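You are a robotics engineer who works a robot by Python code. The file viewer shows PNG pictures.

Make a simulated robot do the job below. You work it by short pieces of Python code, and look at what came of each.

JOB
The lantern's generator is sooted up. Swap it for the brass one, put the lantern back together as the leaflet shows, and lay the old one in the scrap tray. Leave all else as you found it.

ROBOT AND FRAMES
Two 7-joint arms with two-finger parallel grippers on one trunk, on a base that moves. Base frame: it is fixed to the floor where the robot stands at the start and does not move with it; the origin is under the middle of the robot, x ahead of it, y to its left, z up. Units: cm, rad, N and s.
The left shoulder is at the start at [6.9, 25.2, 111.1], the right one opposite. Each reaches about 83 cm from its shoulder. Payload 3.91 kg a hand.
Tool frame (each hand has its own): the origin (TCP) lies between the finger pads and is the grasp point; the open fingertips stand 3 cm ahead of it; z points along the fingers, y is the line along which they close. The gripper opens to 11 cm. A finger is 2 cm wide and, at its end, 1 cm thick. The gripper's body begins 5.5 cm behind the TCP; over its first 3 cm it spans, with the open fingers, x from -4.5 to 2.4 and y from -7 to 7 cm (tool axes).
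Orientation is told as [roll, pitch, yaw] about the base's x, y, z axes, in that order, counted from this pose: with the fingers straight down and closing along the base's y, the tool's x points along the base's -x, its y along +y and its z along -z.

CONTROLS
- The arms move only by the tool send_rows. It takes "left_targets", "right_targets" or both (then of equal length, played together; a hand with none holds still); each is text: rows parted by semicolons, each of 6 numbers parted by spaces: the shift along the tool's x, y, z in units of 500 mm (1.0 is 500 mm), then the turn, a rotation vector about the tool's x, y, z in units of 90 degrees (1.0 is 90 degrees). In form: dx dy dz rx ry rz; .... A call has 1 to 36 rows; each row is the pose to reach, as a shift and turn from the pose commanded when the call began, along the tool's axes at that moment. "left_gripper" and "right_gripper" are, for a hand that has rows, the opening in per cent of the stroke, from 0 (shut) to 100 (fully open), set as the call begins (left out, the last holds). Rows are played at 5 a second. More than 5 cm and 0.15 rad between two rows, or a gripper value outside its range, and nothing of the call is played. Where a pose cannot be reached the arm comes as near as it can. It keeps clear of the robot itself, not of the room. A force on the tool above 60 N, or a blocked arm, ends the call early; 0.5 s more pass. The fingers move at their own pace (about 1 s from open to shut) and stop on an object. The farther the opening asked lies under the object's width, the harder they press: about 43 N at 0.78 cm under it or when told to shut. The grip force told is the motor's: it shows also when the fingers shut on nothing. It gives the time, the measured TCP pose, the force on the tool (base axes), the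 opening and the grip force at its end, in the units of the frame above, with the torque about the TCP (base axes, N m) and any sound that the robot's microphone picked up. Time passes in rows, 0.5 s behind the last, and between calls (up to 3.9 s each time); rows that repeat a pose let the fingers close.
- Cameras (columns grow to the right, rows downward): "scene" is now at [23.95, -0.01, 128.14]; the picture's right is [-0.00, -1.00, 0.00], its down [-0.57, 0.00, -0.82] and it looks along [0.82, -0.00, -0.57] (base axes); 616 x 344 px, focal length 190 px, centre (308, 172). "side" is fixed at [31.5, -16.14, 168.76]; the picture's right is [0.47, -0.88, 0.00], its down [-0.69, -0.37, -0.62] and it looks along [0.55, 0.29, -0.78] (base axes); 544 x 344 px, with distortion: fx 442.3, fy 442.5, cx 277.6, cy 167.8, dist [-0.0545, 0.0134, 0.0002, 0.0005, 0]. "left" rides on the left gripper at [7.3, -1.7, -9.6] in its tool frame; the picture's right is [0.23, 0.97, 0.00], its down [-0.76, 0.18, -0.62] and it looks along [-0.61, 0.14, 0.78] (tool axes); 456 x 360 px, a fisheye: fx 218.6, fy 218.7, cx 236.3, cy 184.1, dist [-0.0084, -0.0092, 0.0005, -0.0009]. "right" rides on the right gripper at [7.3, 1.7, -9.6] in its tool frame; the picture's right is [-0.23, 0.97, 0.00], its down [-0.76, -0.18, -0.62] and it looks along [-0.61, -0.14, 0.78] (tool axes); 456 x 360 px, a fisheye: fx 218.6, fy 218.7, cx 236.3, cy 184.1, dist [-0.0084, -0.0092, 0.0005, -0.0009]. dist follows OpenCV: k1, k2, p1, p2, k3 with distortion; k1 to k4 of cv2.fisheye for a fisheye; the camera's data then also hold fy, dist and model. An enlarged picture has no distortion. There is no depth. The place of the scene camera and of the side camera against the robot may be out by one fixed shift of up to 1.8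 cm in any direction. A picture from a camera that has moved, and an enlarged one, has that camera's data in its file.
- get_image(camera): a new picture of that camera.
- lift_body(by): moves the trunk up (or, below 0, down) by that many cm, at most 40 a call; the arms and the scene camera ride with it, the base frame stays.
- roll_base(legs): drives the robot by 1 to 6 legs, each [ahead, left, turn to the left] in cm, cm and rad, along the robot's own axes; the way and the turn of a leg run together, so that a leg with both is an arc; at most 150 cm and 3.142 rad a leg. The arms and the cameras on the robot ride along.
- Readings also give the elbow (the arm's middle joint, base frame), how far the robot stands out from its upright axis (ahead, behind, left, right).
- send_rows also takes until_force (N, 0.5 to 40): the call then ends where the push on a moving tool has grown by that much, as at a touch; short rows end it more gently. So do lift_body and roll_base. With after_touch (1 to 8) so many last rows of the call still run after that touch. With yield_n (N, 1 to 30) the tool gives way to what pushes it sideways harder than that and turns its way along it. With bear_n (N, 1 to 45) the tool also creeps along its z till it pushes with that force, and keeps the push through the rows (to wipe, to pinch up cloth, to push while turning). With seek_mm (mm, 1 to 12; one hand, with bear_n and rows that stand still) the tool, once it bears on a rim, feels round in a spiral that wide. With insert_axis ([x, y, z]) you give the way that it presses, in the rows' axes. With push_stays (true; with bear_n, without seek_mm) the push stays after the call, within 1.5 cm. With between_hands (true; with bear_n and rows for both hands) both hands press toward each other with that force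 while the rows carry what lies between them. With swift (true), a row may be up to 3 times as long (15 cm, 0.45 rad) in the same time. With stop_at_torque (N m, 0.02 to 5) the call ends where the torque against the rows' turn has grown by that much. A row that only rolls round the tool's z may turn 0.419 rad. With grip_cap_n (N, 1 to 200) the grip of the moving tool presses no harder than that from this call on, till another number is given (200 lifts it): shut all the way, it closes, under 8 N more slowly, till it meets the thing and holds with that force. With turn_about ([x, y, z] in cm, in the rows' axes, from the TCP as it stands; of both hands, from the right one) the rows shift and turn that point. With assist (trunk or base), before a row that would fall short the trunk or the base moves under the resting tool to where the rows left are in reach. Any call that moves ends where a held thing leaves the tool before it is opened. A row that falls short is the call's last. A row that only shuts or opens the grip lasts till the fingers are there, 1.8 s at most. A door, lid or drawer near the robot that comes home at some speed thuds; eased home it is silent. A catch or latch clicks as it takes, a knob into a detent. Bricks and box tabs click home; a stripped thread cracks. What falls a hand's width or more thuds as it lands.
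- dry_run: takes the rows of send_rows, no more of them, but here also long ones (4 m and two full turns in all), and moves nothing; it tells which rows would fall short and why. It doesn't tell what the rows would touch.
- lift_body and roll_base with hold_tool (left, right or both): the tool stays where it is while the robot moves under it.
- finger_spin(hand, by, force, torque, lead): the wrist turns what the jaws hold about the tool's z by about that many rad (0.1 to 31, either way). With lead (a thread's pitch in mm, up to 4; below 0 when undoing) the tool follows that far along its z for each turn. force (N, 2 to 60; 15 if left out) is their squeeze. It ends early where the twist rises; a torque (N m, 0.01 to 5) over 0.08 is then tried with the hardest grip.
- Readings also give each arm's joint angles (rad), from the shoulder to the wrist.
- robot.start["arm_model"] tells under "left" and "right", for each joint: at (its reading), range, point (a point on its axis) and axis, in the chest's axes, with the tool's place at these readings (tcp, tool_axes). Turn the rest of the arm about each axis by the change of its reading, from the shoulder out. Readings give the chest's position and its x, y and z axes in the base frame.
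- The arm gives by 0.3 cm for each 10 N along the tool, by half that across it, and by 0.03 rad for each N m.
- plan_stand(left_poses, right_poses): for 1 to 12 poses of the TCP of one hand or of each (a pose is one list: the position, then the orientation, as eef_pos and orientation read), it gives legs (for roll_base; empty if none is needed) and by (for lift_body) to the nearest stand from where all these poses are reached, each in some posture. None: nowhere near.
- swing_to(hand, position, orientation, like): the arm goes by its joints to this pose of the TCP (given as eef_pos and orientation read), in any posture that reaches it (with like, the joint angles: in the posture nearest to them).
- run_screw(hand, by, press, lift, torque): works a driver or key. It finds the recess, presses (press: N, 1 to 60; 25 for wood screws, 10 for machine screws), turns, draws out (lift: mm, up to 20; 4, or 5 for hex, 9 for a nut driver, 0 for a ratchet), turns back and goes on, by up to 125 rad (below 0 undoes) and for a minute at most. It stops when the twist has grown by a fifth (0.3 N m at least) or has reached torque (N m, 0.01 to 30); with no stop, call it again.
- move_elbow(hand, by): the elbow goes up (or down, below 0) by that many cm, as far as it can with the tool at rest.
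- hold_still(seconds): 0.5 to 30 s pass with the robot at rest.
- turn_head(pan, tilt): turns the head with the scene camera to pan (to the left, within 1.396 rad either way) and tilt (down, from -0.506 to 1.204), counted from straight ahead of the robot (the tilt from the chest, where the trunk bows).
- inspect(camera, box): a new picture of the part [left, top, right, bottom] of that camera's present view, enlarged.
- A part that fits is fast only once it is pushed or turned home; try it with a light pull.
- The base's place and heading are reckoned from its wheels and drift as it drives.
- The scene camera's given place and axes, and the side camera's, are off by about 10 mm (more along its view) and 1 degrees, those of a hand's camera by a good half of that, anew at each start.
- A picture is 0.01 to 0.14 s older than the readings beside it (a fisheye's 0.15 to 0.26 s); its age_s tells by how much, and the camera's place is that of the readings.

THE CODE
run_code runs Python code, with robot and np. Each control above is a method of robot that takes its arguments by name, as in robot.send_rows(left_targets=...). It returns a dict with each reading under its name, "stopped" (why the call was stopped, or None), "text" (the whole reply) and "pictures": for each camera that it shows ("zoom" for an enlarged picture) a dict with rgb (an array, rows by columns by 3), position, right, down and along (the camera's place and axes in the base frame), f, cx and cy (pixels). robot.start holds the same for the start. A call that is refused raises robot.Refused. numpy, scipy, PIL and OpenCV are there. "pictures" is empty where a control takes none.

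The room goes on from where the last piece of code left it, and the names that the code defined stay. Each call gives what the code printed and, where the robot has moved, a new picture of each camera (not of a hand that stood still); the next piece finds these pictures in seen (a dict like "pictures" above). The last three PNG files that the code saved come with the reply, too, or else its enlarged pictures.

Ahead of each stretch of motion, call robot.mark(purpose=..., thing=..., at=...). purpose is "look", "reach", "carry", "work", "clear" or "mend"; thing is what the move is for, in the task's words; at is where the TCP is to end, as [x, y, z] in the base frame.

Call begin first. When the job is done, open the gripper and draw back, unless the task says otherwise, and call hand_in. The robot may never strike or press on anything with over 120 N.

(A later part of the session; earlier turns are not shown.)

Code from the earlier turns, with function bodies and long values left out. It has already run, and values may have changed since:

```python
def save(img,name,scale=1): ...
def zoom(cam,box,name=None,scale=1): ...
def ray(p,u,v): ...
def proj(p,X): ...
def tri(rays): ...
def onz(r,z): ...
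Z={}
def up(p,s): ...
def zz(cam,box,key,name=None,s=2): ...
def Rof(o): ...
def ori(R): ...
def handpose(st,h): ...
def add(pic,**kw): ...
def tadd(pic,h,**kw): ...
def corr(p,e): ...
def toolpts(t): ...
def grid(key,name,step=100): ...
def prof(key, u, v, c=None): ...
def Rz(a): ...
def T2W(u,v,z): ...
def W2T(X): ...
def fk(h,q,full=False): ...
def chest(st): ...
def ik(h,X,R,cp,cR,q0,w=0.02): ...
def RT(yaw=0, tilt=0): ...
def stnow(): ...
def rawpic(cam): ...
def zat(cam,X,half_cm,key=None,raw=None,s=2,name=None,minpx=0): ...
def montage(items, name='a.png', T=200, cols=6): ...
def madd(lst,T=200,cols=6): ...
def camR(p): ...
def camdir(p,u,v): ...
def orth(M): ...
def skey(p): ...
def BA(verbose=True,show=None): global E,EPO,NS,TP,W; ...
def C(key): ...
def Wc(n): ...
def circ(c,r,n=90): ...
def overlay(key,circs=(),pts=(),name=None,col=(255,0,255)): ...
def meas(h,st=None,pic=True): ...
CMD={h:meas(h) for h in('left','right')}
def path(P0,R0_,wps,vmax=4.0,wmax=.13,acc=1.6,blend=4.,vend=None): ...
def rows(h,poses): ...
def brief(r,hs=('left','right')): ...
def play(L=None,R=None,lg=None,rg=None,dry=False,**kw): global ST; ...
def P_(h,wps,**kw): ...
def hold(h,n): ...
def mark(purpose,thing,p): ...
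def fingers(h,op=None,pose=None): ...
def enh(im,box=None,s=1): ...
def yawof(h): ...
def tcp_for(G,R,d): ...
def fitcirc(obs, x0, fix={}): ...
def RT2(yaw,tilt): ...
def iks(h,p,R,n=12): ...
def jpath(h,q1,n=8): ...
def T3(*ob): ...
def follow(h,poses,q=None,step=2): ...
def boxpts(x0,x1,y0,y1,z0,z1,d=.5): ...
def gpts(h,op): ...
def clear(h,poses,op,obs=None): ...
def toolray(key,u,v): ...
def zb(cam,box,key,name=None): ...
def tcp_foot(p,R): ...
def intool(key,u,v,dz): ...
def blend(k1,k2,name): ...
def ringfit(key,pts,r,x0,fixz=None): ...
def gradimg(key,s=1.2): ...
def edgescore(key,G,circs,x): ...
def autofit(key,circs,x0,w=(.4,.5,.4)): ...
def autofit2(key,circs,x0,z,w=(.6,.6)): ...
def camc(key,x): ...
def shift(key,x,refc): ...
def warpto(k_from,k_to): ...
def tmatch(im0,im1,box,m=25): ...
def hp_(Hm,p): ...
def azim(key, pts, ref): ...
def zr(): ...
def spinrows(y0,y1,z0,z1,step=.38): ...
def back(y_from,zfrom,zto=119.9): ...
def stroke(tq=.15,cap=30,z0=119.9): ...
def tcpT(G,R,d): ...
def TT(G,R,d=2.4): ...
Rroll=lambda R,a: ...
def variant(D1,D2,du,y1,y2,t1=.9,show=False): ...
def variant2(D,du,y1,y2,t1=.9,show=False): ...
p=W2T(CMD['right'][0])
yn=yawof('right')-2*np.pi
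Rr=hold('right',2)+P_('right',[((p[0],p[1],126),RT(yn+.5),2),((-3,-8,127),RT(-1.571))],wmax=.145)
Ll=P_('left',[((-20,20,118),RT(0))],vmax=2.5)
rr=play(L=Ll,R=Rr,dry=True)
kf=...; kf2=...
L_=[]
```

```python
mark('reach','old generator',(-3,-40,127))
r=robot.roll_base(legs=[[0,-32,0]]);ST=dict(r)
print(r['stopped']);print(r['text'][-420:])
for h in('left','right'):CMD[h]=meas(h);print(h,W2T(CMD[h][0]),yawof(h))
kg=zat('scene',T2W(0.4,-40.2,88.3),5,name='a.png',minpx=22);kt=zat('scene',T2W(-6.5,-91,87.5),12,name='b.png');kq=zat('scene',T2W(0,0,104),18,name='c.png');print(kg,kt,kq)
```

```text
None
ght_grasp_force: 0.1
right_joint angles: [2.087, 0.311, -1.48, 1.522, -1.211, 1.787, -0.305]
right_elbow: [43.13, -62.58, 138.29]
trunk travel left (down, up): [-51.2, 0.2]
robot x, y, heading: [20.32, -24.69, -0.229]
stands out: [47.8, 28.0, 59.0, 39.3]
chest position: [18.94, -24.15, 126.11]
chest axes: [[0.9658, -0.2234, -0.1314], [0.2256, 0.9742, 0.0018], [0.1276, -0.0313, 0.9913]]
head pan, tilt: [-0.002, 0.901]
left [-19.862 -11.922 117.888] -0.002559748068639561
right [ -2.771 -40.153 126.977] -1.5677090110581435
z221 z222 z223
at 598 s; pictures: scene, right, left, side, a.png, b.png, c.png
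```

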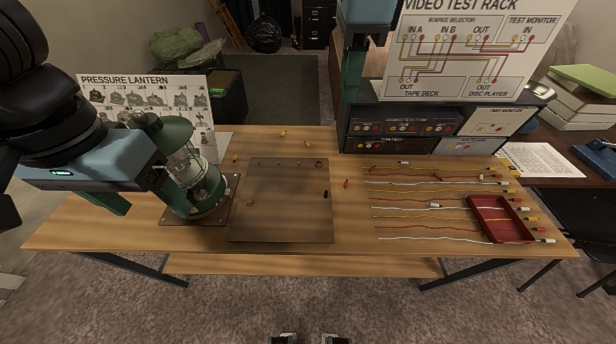

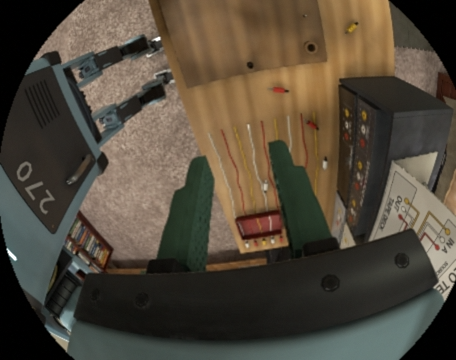

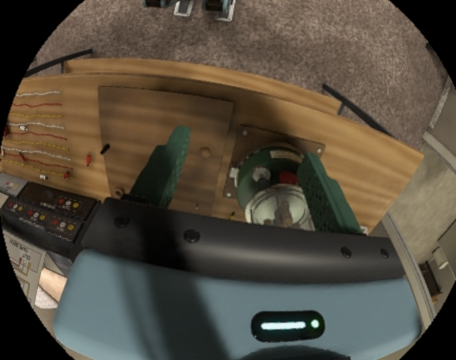

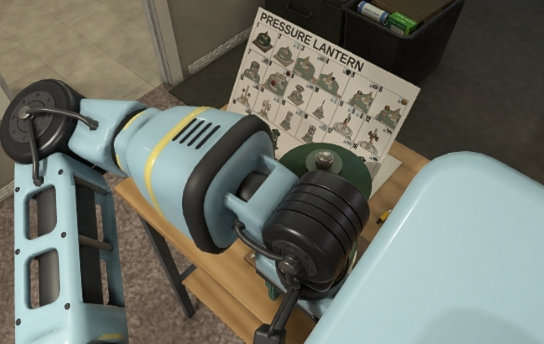

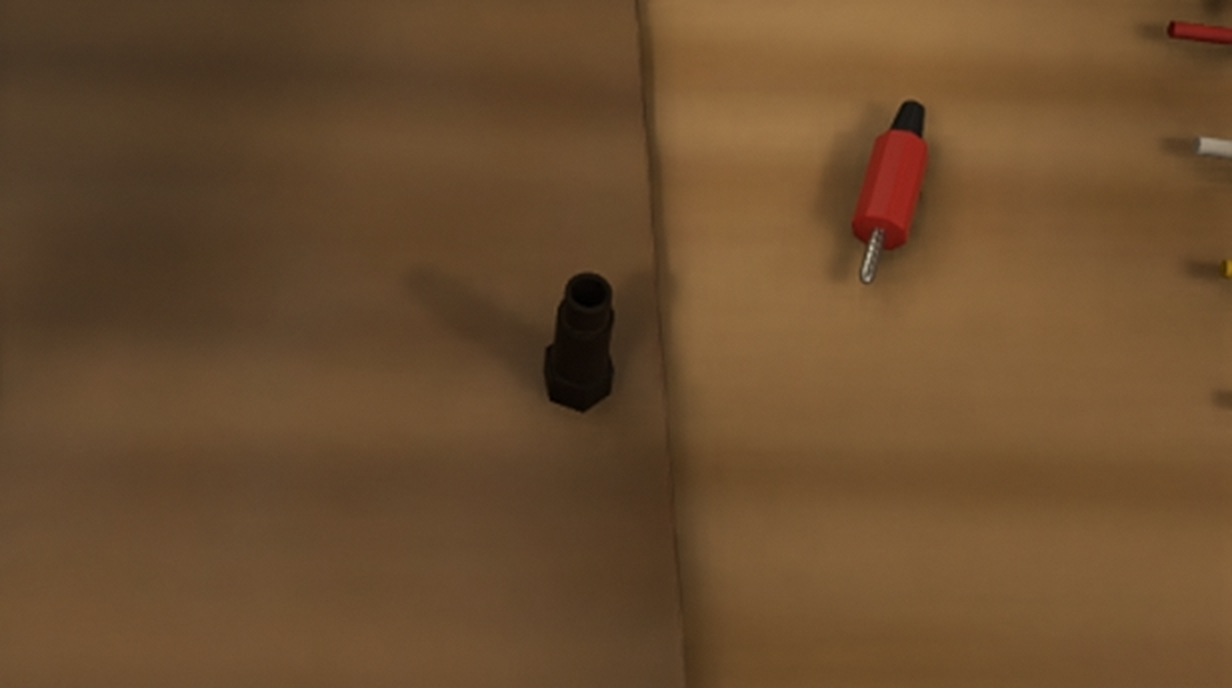

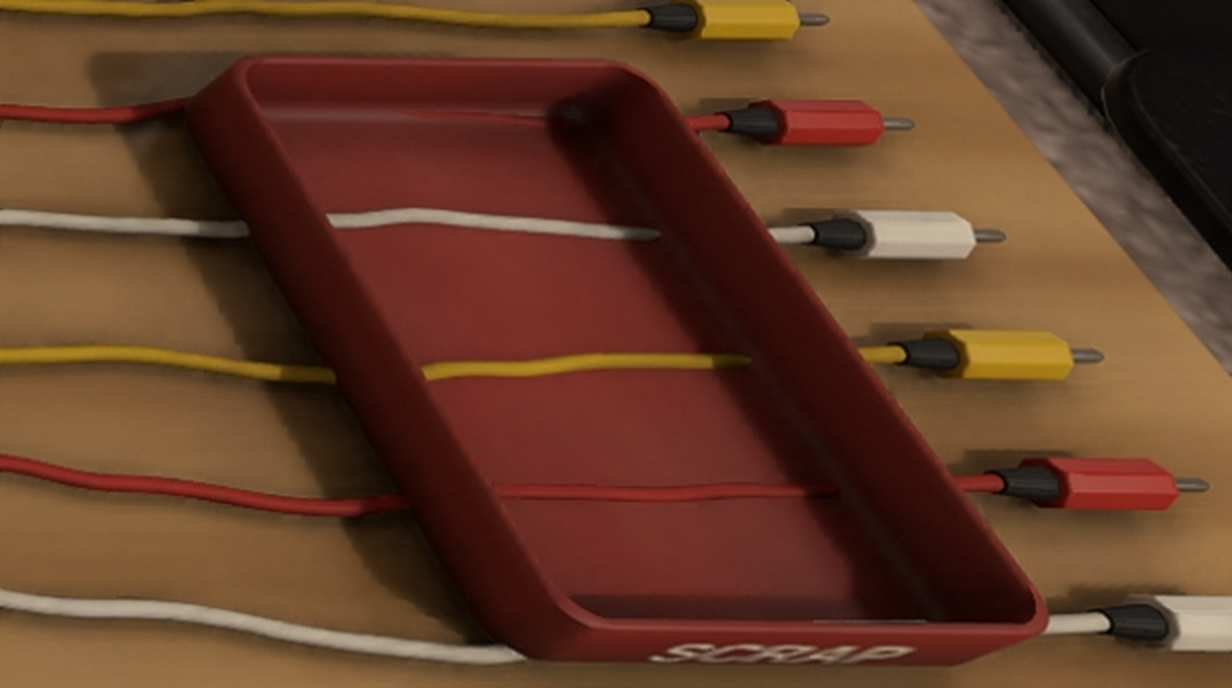

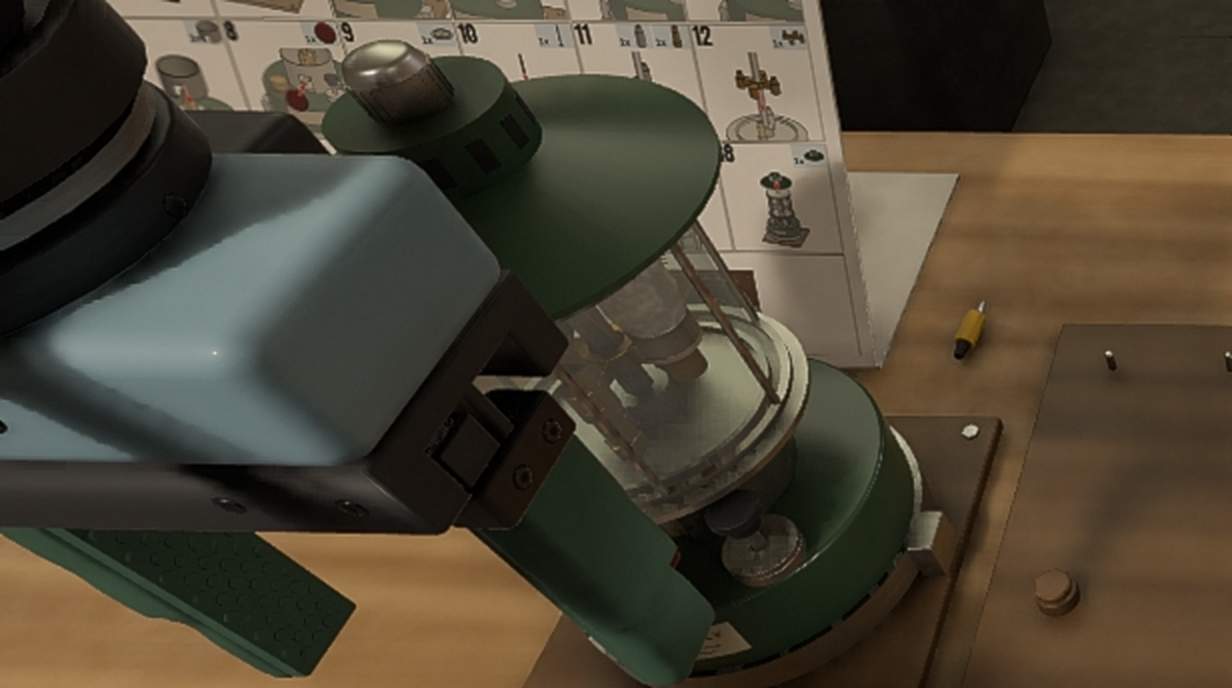

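```python
c=C(kt)
for nm,px in(('base FL',(180,100)),('base NL',(520,661)),('base NR',(965,665))):print(nm,W2T(onz(ray(c,*px),86.1)))
for z in (88.3,88.6,88.9):
    print(z,[np.round(W2T(onz(ray(c,*px),z))[:2],1).tolist() for px in((228,57),(640,61),(1060,632),(580,630))])
for nm,px in(('white',(500,220)),('yellow',(600,360)),('red',(680,490))):print(nm,W2T(onz(ray(c,*px),86.45)))
c=C(kg);ft=W2T(onz(ray(c,579,378),86.5));print(ft,[np.round(W2T(onz(ray(c,588,292),z)),2).tolist() for z in(89.9,90.1,90.3)])
kr=zat('right',T2W(0.4,-40.2,88.3),4,name='a.png',minpx=15);kl=zat('left',T2W(0.4,-40.2,88.3),4,name='b.png',minpx=15);kr2=zat('right',T2W(-6.5,-91,87.5),12,name='c.png');print(kr,kl,kr2)
```

```text
base FL [  1.134 -85.223  86.1  ]
base NL [-13.683 -85.494  86.1  ]
base NR [-13.608 -95.533  86.1  ]
88.3 [[1.1, -85.0], [1.1, -95.7], [-13.6, -95.6], [-13.8, -85.1]]
88.6 [[0.9, -84.8], [0.9, -95.3], [-13.7, -95.3], [-13.9, -84.8]]
88.9 [[0.7, -84.5], [0.7, -95.0], [-13.8, -94.9], [-14.0, -84.5]]
white [ -2.554 -91.283  86.45 ]
yellow [ -6.401 -91.467  86.45 ]
red [ -9.708 -91.322  86.45 ]
[  0.695 -39.572  86.5  ] [[0.6, -39.51, 89.9], [0.46, -39.49, 90.1], [0.33, -39.47, 90.3]]
z224 z225 z226
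at 598 s; pictures: a.png, b.png, c.png
```

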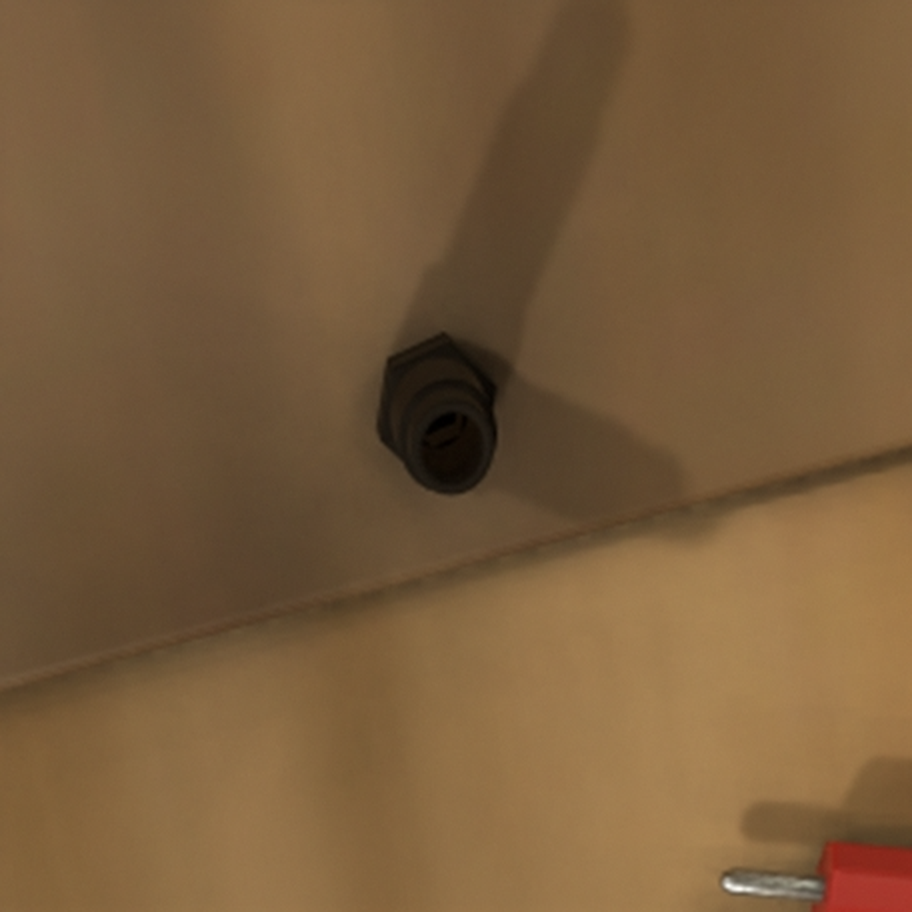

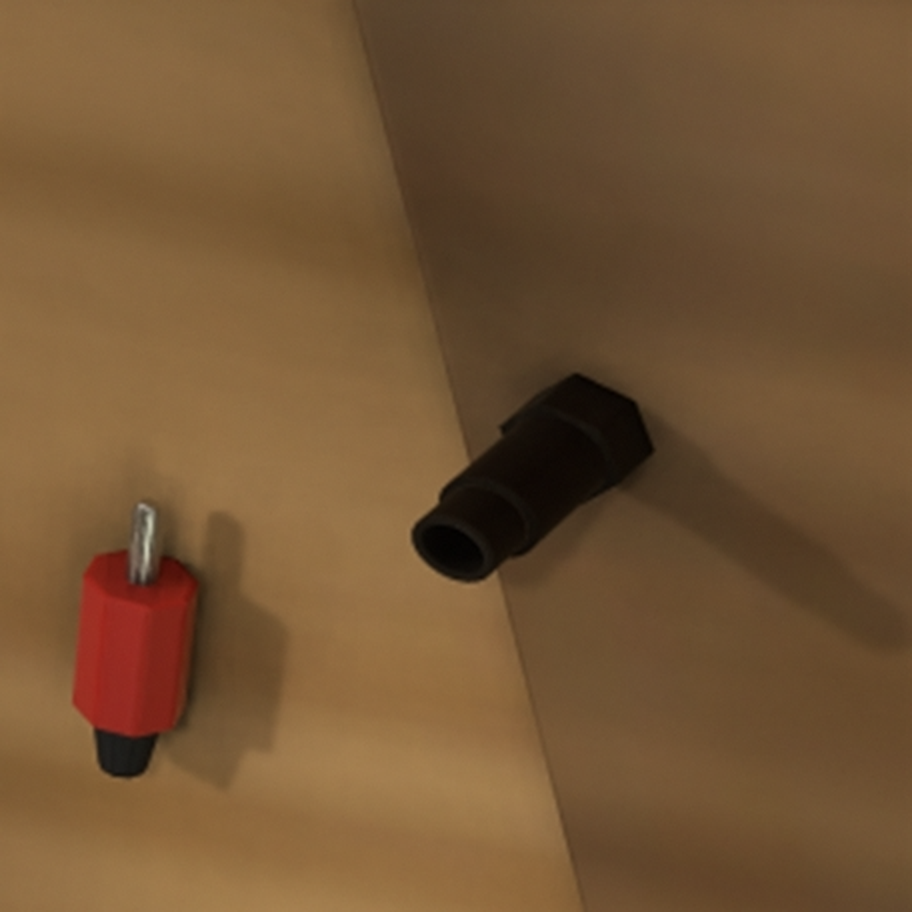

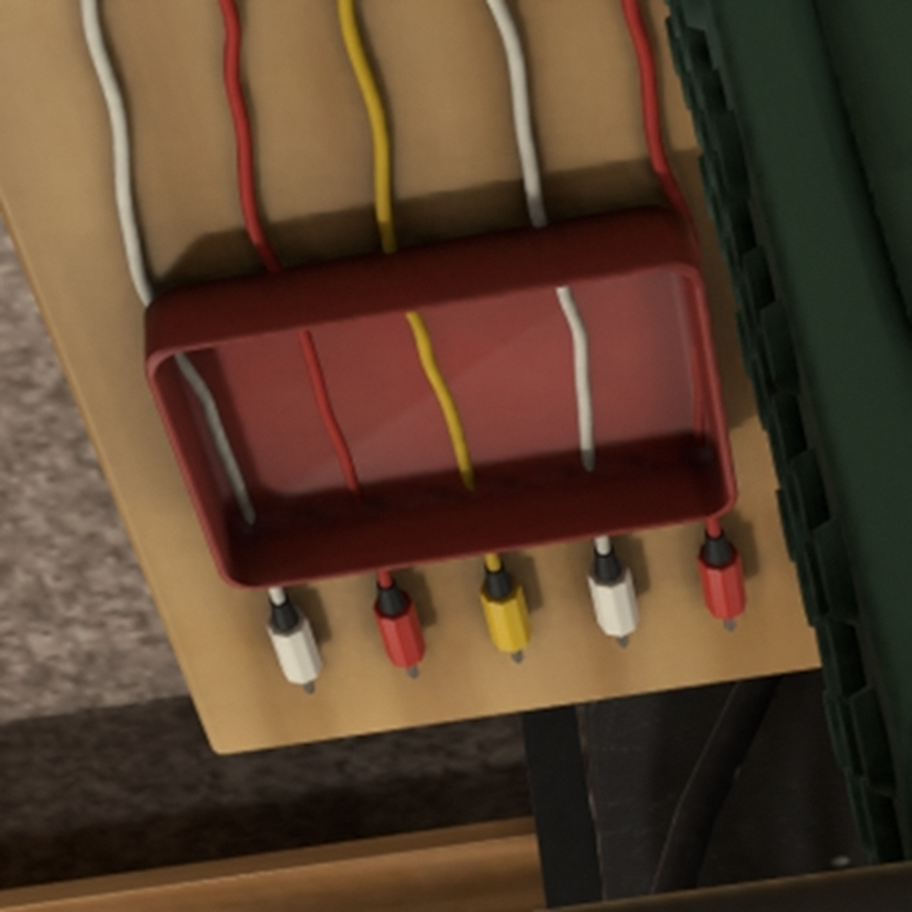

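```python
gt=tri([ray(C(kg),588,292),ray(C(kr),451,450),ray(C(kl),452,550)]);print(W2T(gt[0]),gt[1]);print(W2T(onz(ray(C(kr),451,450),89.9)))
g_=W2T(gt[0]);R1=RT2(1.571,.9);R2=RT(-1.571,np.pi/2-.9)
Gp=(g_[0],g_[1],88.4);pk=TT(Gp,R1);a=W2T(T2W(*pk)-R1[:,2]*3.2)
seq=P_('right',[((a[0],a[1]-2,a[2]+5),R1,4),(a,R1)])
rr=play(R=seq,dry=True)
if 'every row' in rr['text']:
    mark('reach','old generator',pk)
    r=play(R=seq,rg=28)
    k=zat('right',T2W(*Gp),3.5);overlay(k,[(Gp[0],Gp[1],86.5,.75),(Gp[0],Gp[1],89.9,.47)],pts=fingers('right',pose=(T2W(*pk),R1)),name='a.png')
    ks=zat('scene',T2W(*Gp),5,name='b.png',minpx=22)
```

```text
[  0.412 -39.572  90.169] [0.09, 0.06, 0.1]
[  0.486 -39.628  89.9  ]
12 every row is in reach
t 600.6 stopped: None
right T [  0.52 -43.79  91.87] ori [-0.001  0.898 -1.57 ] err [ 0.11  0.17 -0.01] F [-0.3  0.8 -0.1] M [-0.    0.01 -0.02] open 3.09 grip 0.1 q [1.107, 0.696, -1.365, 1.543, -1.215, 0.801, -1.127]
  > right joints allow a turn about the tool's z of: [5.236, -1.92]
at 601 s; pictures: scene, right, side, a.png, b.png
```

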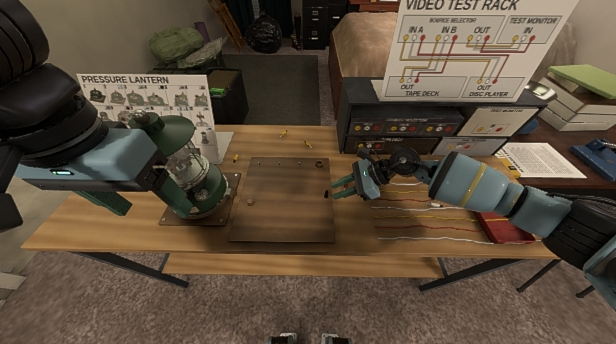

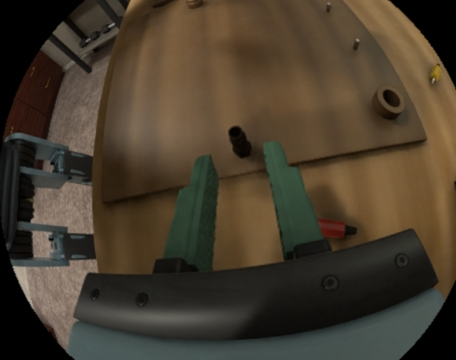

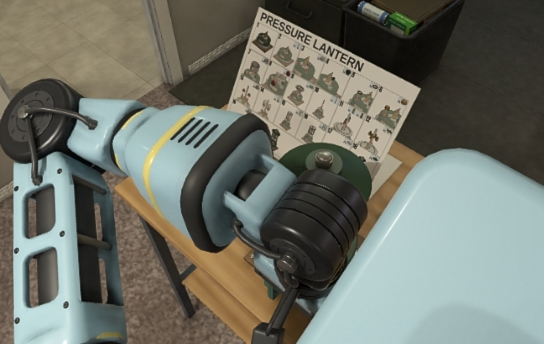

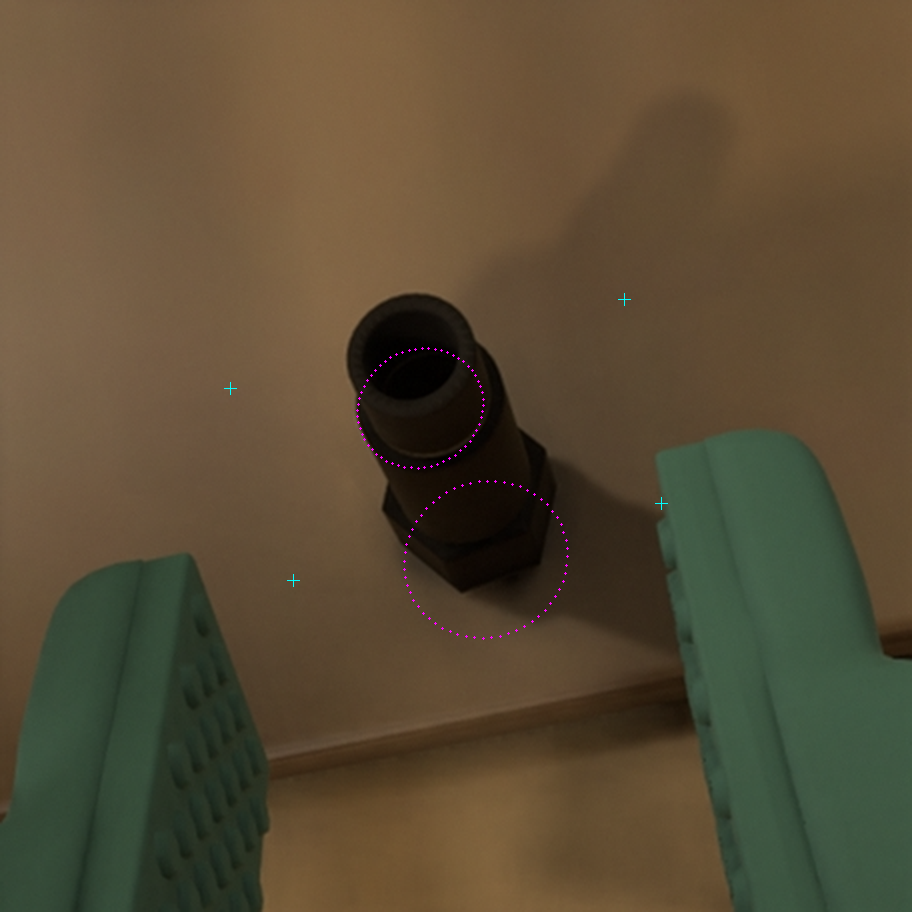

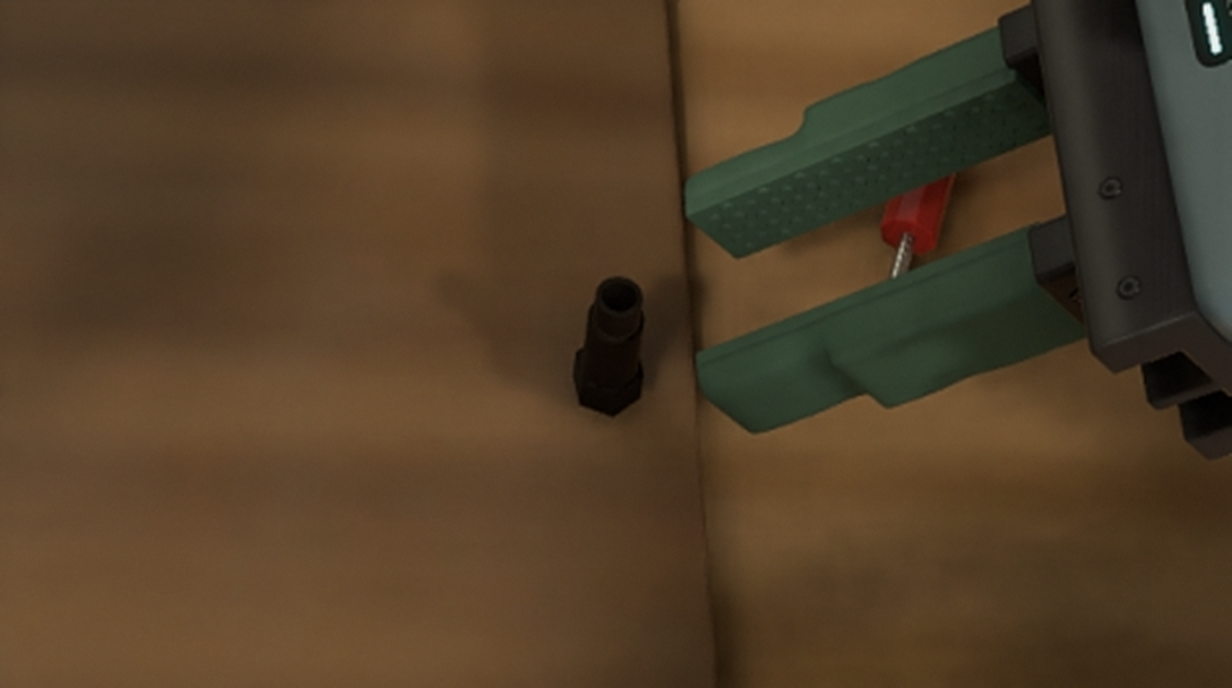

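```python
f1=W2T(onz(ray(C(k),470,512),86.5));f2=W2T(onz(ray(C(k),412,355),90.1));print(f1,f2)
err=W2T(meas('right')[0])-W2T(CMD['right'][0]);print(err)
f=(f1+f2)/2;Gp=(f[0]-err[0]*.8,f[1]-err[1]*.8,88.4);pk=TT(Gp,R1,2.3);print(pk)
mark('reach','old generator',pk)
r=play(R=P_('right',[(pk,R1)],vmax=.9),until_force=4)
r=play(R=hold('right',1),rg=0,grip_cap_n=20)
k=zat('right',T2W(*Gp),3.5,name='a.png');ks=zat('scene',T2W(*Gp),5,name='b.png',minpx=22)
```

```text
[  0.345 -39.096  86.5  ] [  0.437 -39.243  90.1  ]
[ 0.037  0.248 -0.003]
[  0.362 -41.17   89.83 ]
t 602.4 stopped: None
right T [  0.36 -41.05  89.74] ori [ 0.001  0.898 -1.57 ] err [-0.    0.12 -0.09] F [ 1.  -0.5  0.8] M [0.01 0.01 0.02] open 3.09 grip 0.1 q [1.103, 0.62, -1.408, 1.489, -1.234, 0.749, -1.124]
  > right joints allow a turn about the tool's z of: [5.236, -1.92]
t 604.1 stopped: None
right T [  0.35 -41.07  89.73] ori [-0.001  0.898 -1.572] err [-0.01  0.1  -0.1 ] F [-0.4  0.2  0.3] M [ 0.01  0.01 -0.03] open 1.24 grip 15.3 q [1.101, 0.62, -1.407, 1.489, -1.234, 0.75, -1.124]
  > right joints allow a turn about the tool's z of: [5.236, -1.92]
at 604 s; pictures: scene, right, side, a.png, b.png
```

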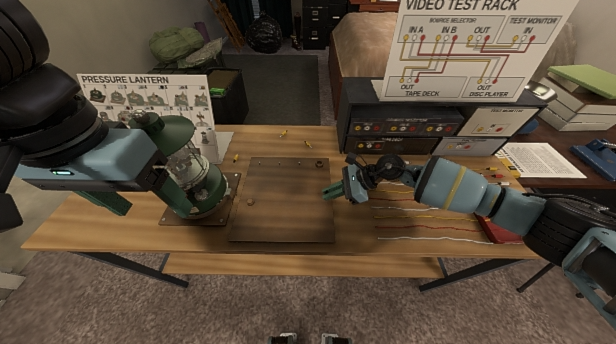

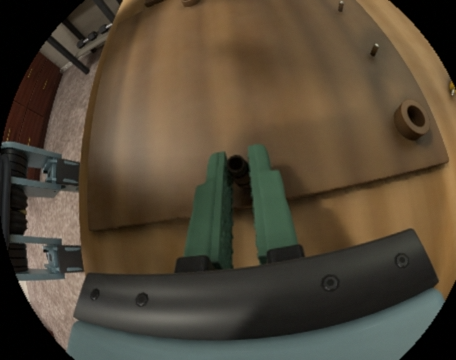

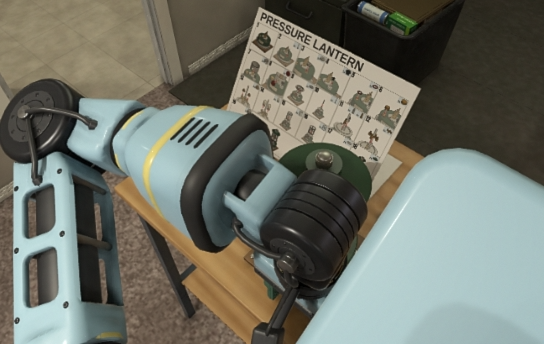

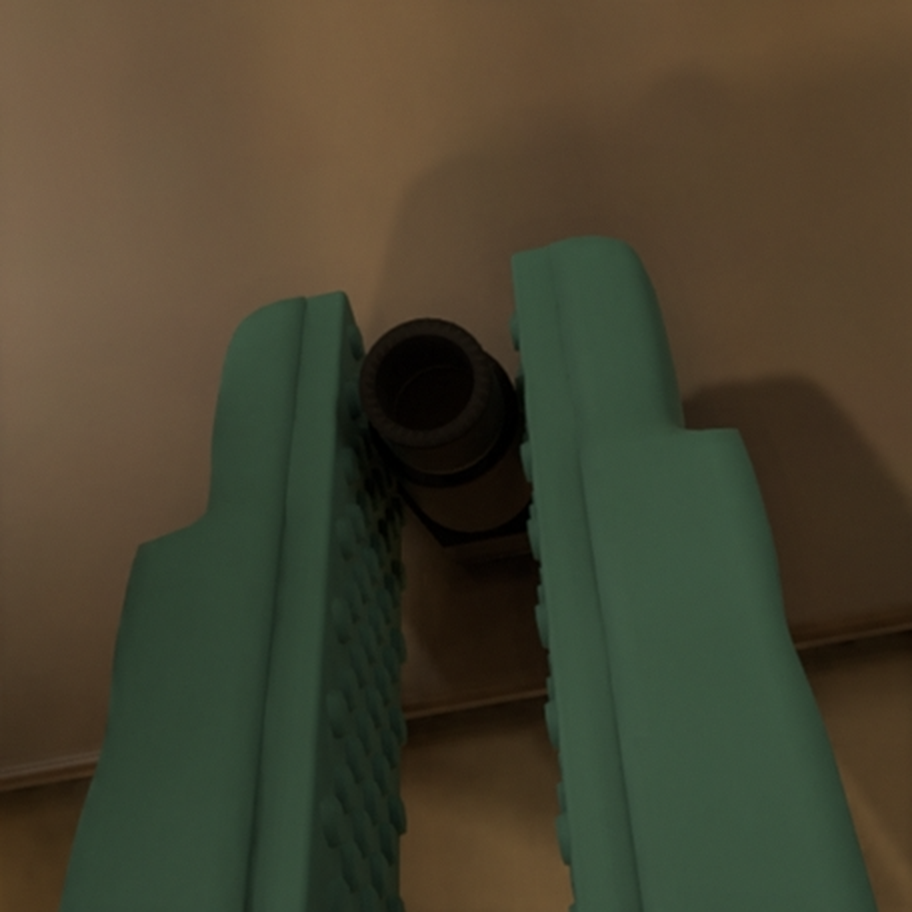

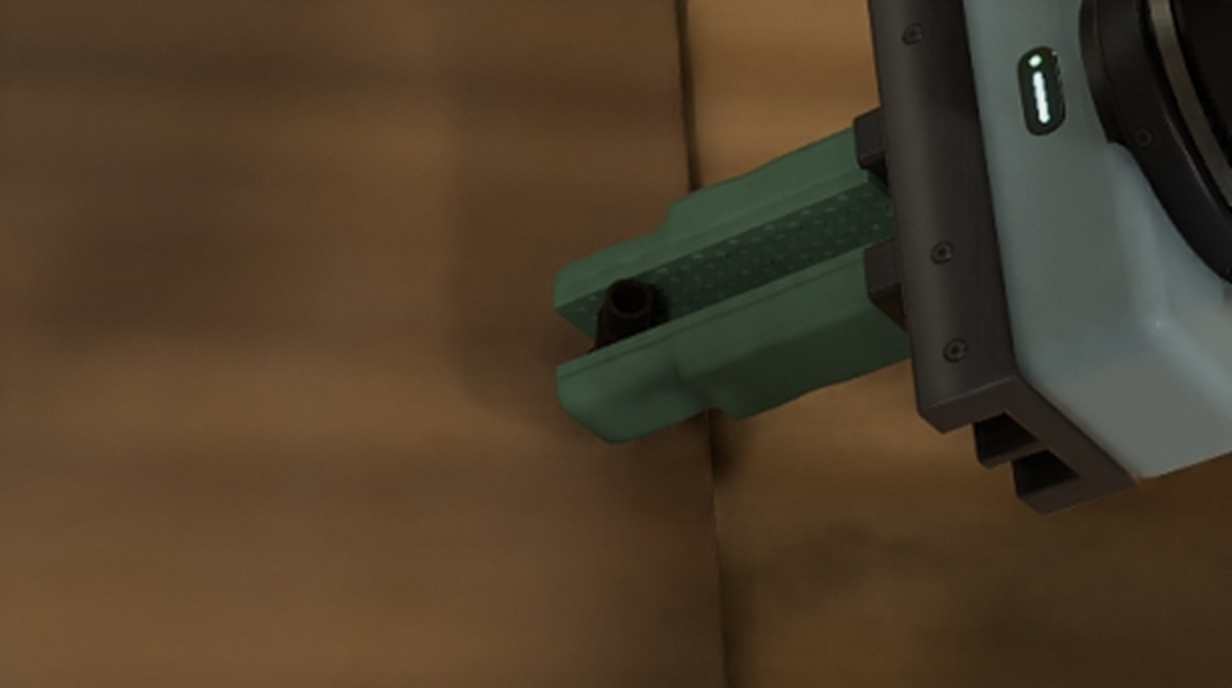

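```python
ly=(-4.5,-89.4,89.45);p=W2T(CMD['right'][0])
seq=P_('right',[((p[0],p[1]-1,p[2]+9),R1,4),((ly[0],ly[1],ly[2]+10),R2,4),((ly[0],ly[1],ly[2]+2.5),R2)])
rr=play(R=seq,dry=True)
if 'every row' in rr['text']:
    mark('carry','old generator',ly)
    r=play(R=seq)
    k=zat('right',T2W(-4.5,-90.6,88),8);overlay(k,pts=fingers('right',pose=(T2W(*ly),R2))+[T2W(a,b,88.3) for a in(1.1,-13.7) for b in(-85.1,-95.6)],name='a.png')
    ks=zat('scene',T2W(-5,-90,89),10,name='b.png')
```

```text
19 every row is in reach
t 608.4 stopped: None
right T [ -4.38 -89.27  91.99] ori [-0.001 -0.671 -1.572] err [0.12 0.13 0.04] F [ 0.1  0.  -0.8] M [ 0.02 -0.03 -0.02] open 1.23 grip 21.0 q [1.485, 1.152, -1.866, 1.665, -2.274, 1.504, -0.846]
  > right joints allow a turn about the tool's z of: [4.014, -2.269]
at 608 s; pictures: scene, right, side, a.png, b.png
```

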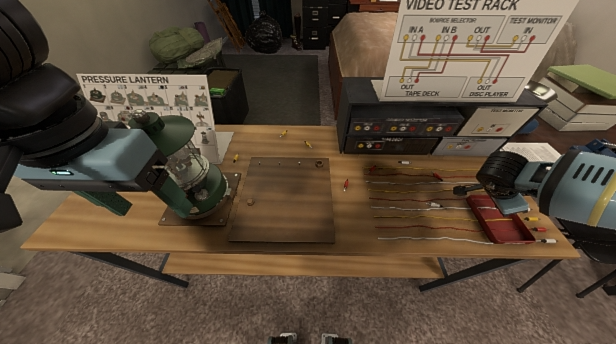

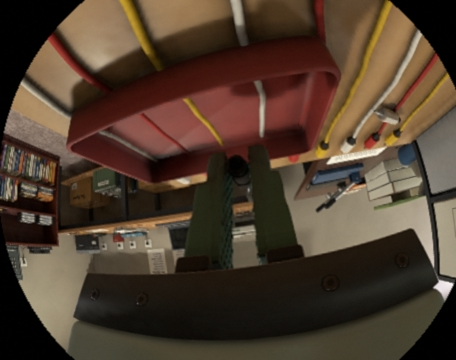

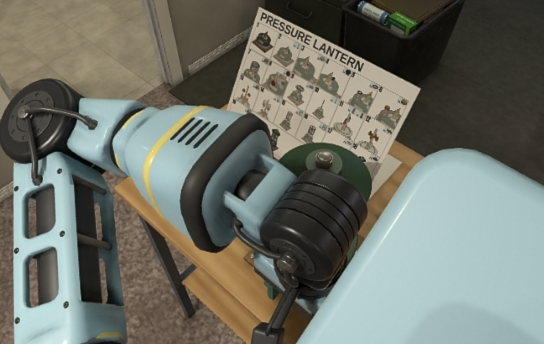

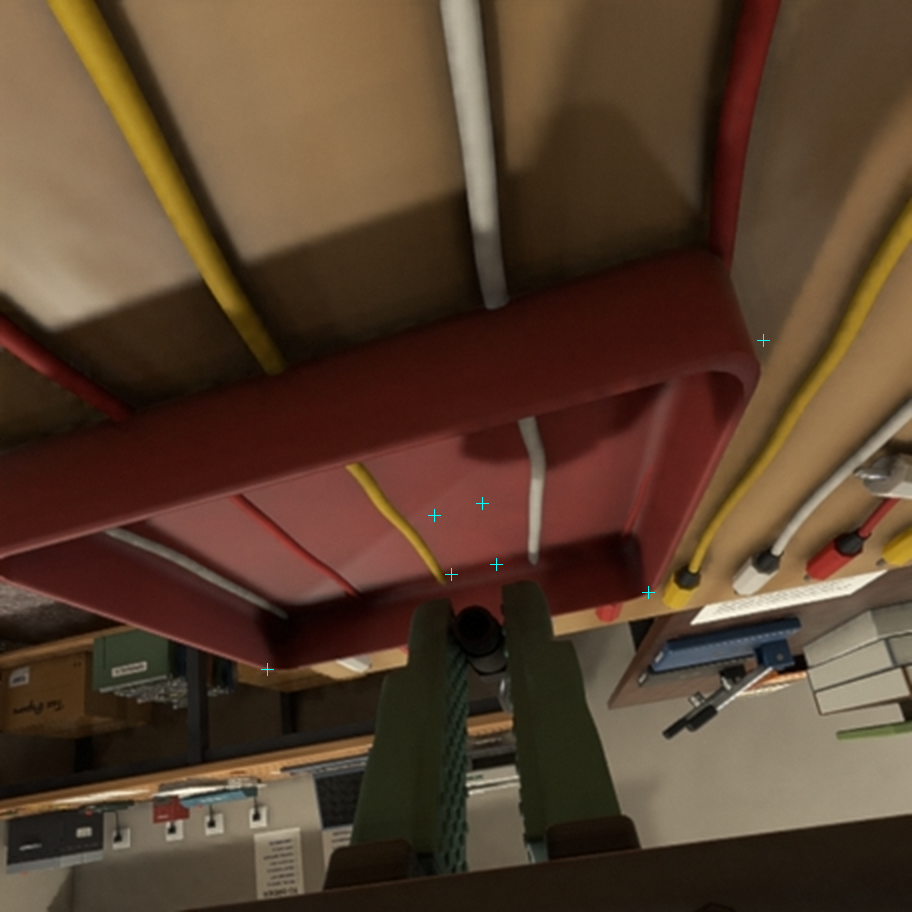

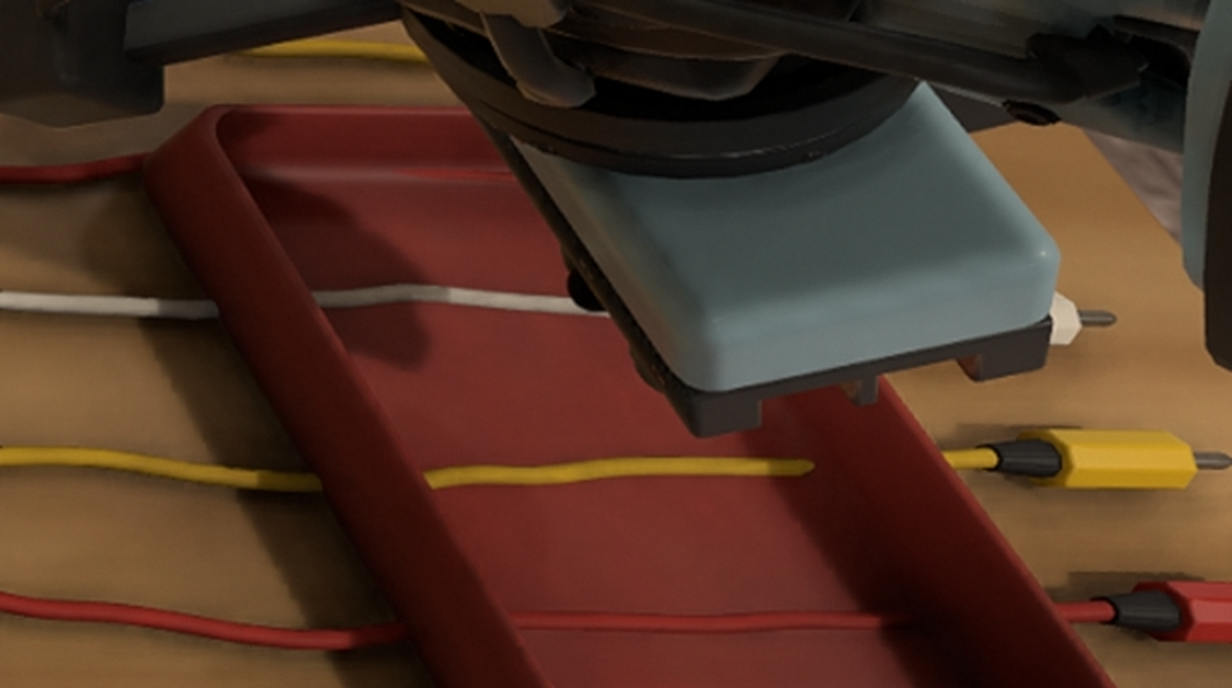

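```python
ly=(-4.6,-89.45,89.35)
r=play(R=P_('right',[(ly,R2)],vmax=.5),until_force=2)
k=zat('right',T2W(-4.5,-90.6,87.3),4,name='a.png')
p=W2T(CMD['right'][0]);end=(-14,-78,106)
mark('clear','old generator',end)
r=play(R=hold('right',2),rg=18)
k=zat('right',T2W(-4.5,-90.6,87.3),4,name='b.png')
```

```text
t 610.0 stopped: None
right T [ -4.54 -89.3   89.38] ori [-0.003 -0.671 -1.571] err [0.06 0.15 0.03] F [ 0.6  0.2 -1. ] M [-0.02  0.03  0.01] open 1.23 grip 21.1 q [1.433, 1.119, -1.876, 1.614, -2.292, 1.456, -0.82]
  > right joints allow a turn about the tool's z of: [4.014, -2.269]
t 611.2 stopped: None
right T [ -4.55 -89.29  89.39] ori [-0.003 -0.671 -1.571] err [0.05 0.16 0.04] F [-0.1  0.7  0. ] M [-0.   -0.03  0.02] open 2.02 grip 0.1 q [1.433, 1.121, -1.876, 1.616, -2.292, 1.456, -0.82]
  > right joints allow a turn about the tool's z of: [4.014, -2.269]
at 611 s; pictures: scene, right, side, a.png, b.png
```

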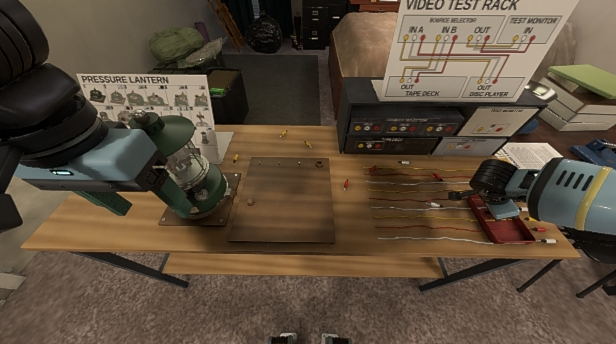

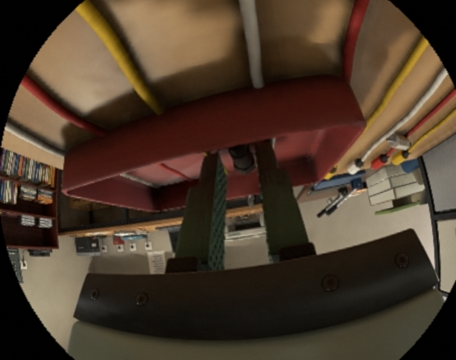

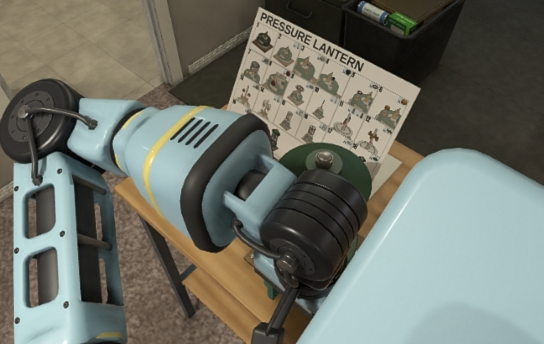

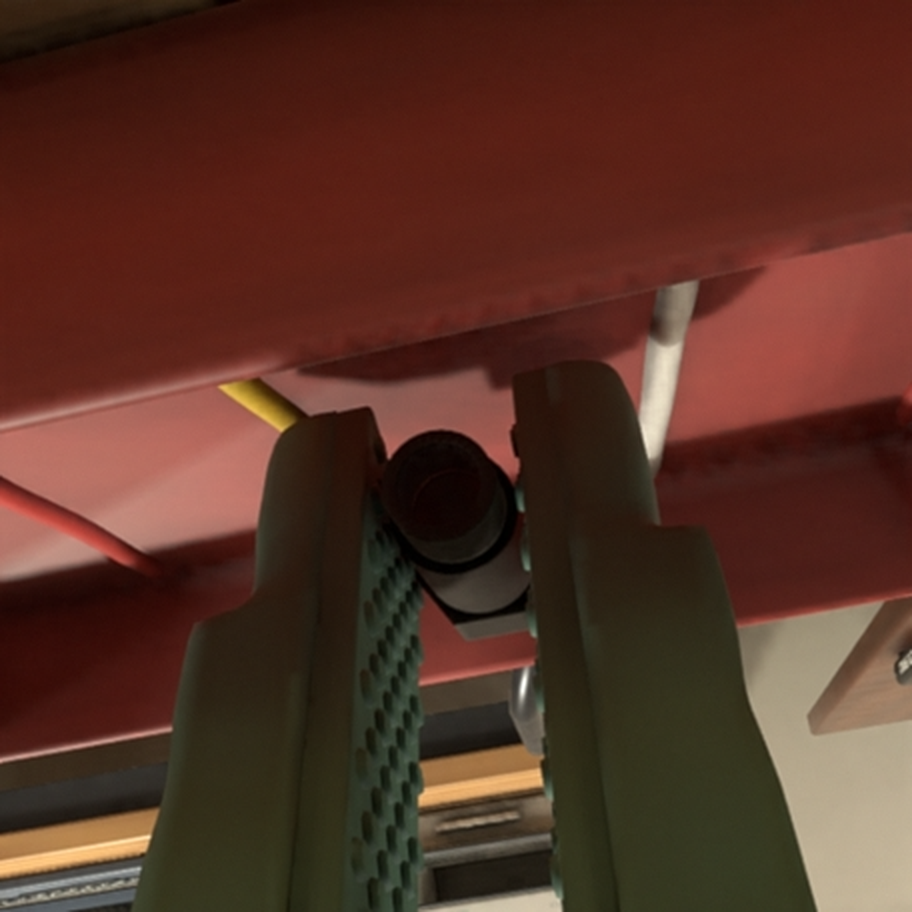

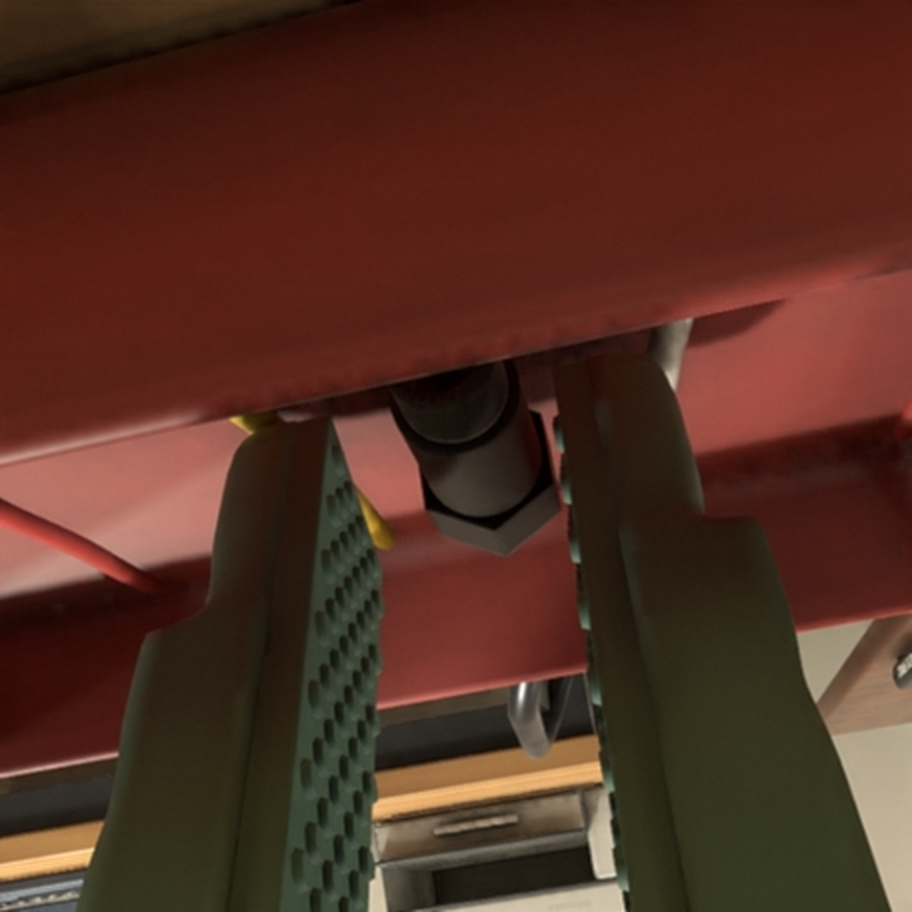

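```python
end=(-10,-86,113);mark('clear','old generator',end)
seq=P_('right',[((p[0],p[1]+.6,p[2]+9),R2,3),(end,RT(-1.571,.15))],acc=1.0)
i=next(i for i,(a,b) in enumerate(seq) if a[2]>p[2]+5)+1
rr=play(R=seq,dry=True)
if 'every row' in rr['text']:
    r=play(R=seq[:i]);r=play(R=seq[i:],rg=100)
    k=zat('scene',T2W(-6,-90.5,87),10,name='a.png');k2=zat('right',T2W(-6,-90.5,87),10,name='b.png');k3=zat('left',T2W(0,0,100),9,name='c.png')
```

```text
10 every row is in reach
t 612.6 stopped: None
right T [ -4.6  -88.54  98.  ] ori [-0.001 -0.671 -1.571] err [0.19 0.27 0.11] F [ 0.  -0.5  0.4] M [0.01 0.01 0.  ] open 2.02 grip 0.1 q [1.571, 1.216, -1.798, 1.78, -2.238, 1.644, -0.904]
  > right joints allow a turn about the tool's z of: [4.014, -2.094]
t 614.3 stopped: None
right T [ -9.93 -85.7  113.04] ori [-0.002 -0.15  -1.573] err [0.07 0.3  0.04] F [-0.   0.1  0.3] M [ 0.02 -0.01  0.03] open 10.98 grip 0.1 q [1.801, 1.484, -1.491, 1.915, -1.641, 1.799, -1.154]
  > right joints allow a turn about the tool's z of: [4.014, -1.745]
at 614 s; pictures: scene, right, side, a.png, b.png, c.png
```

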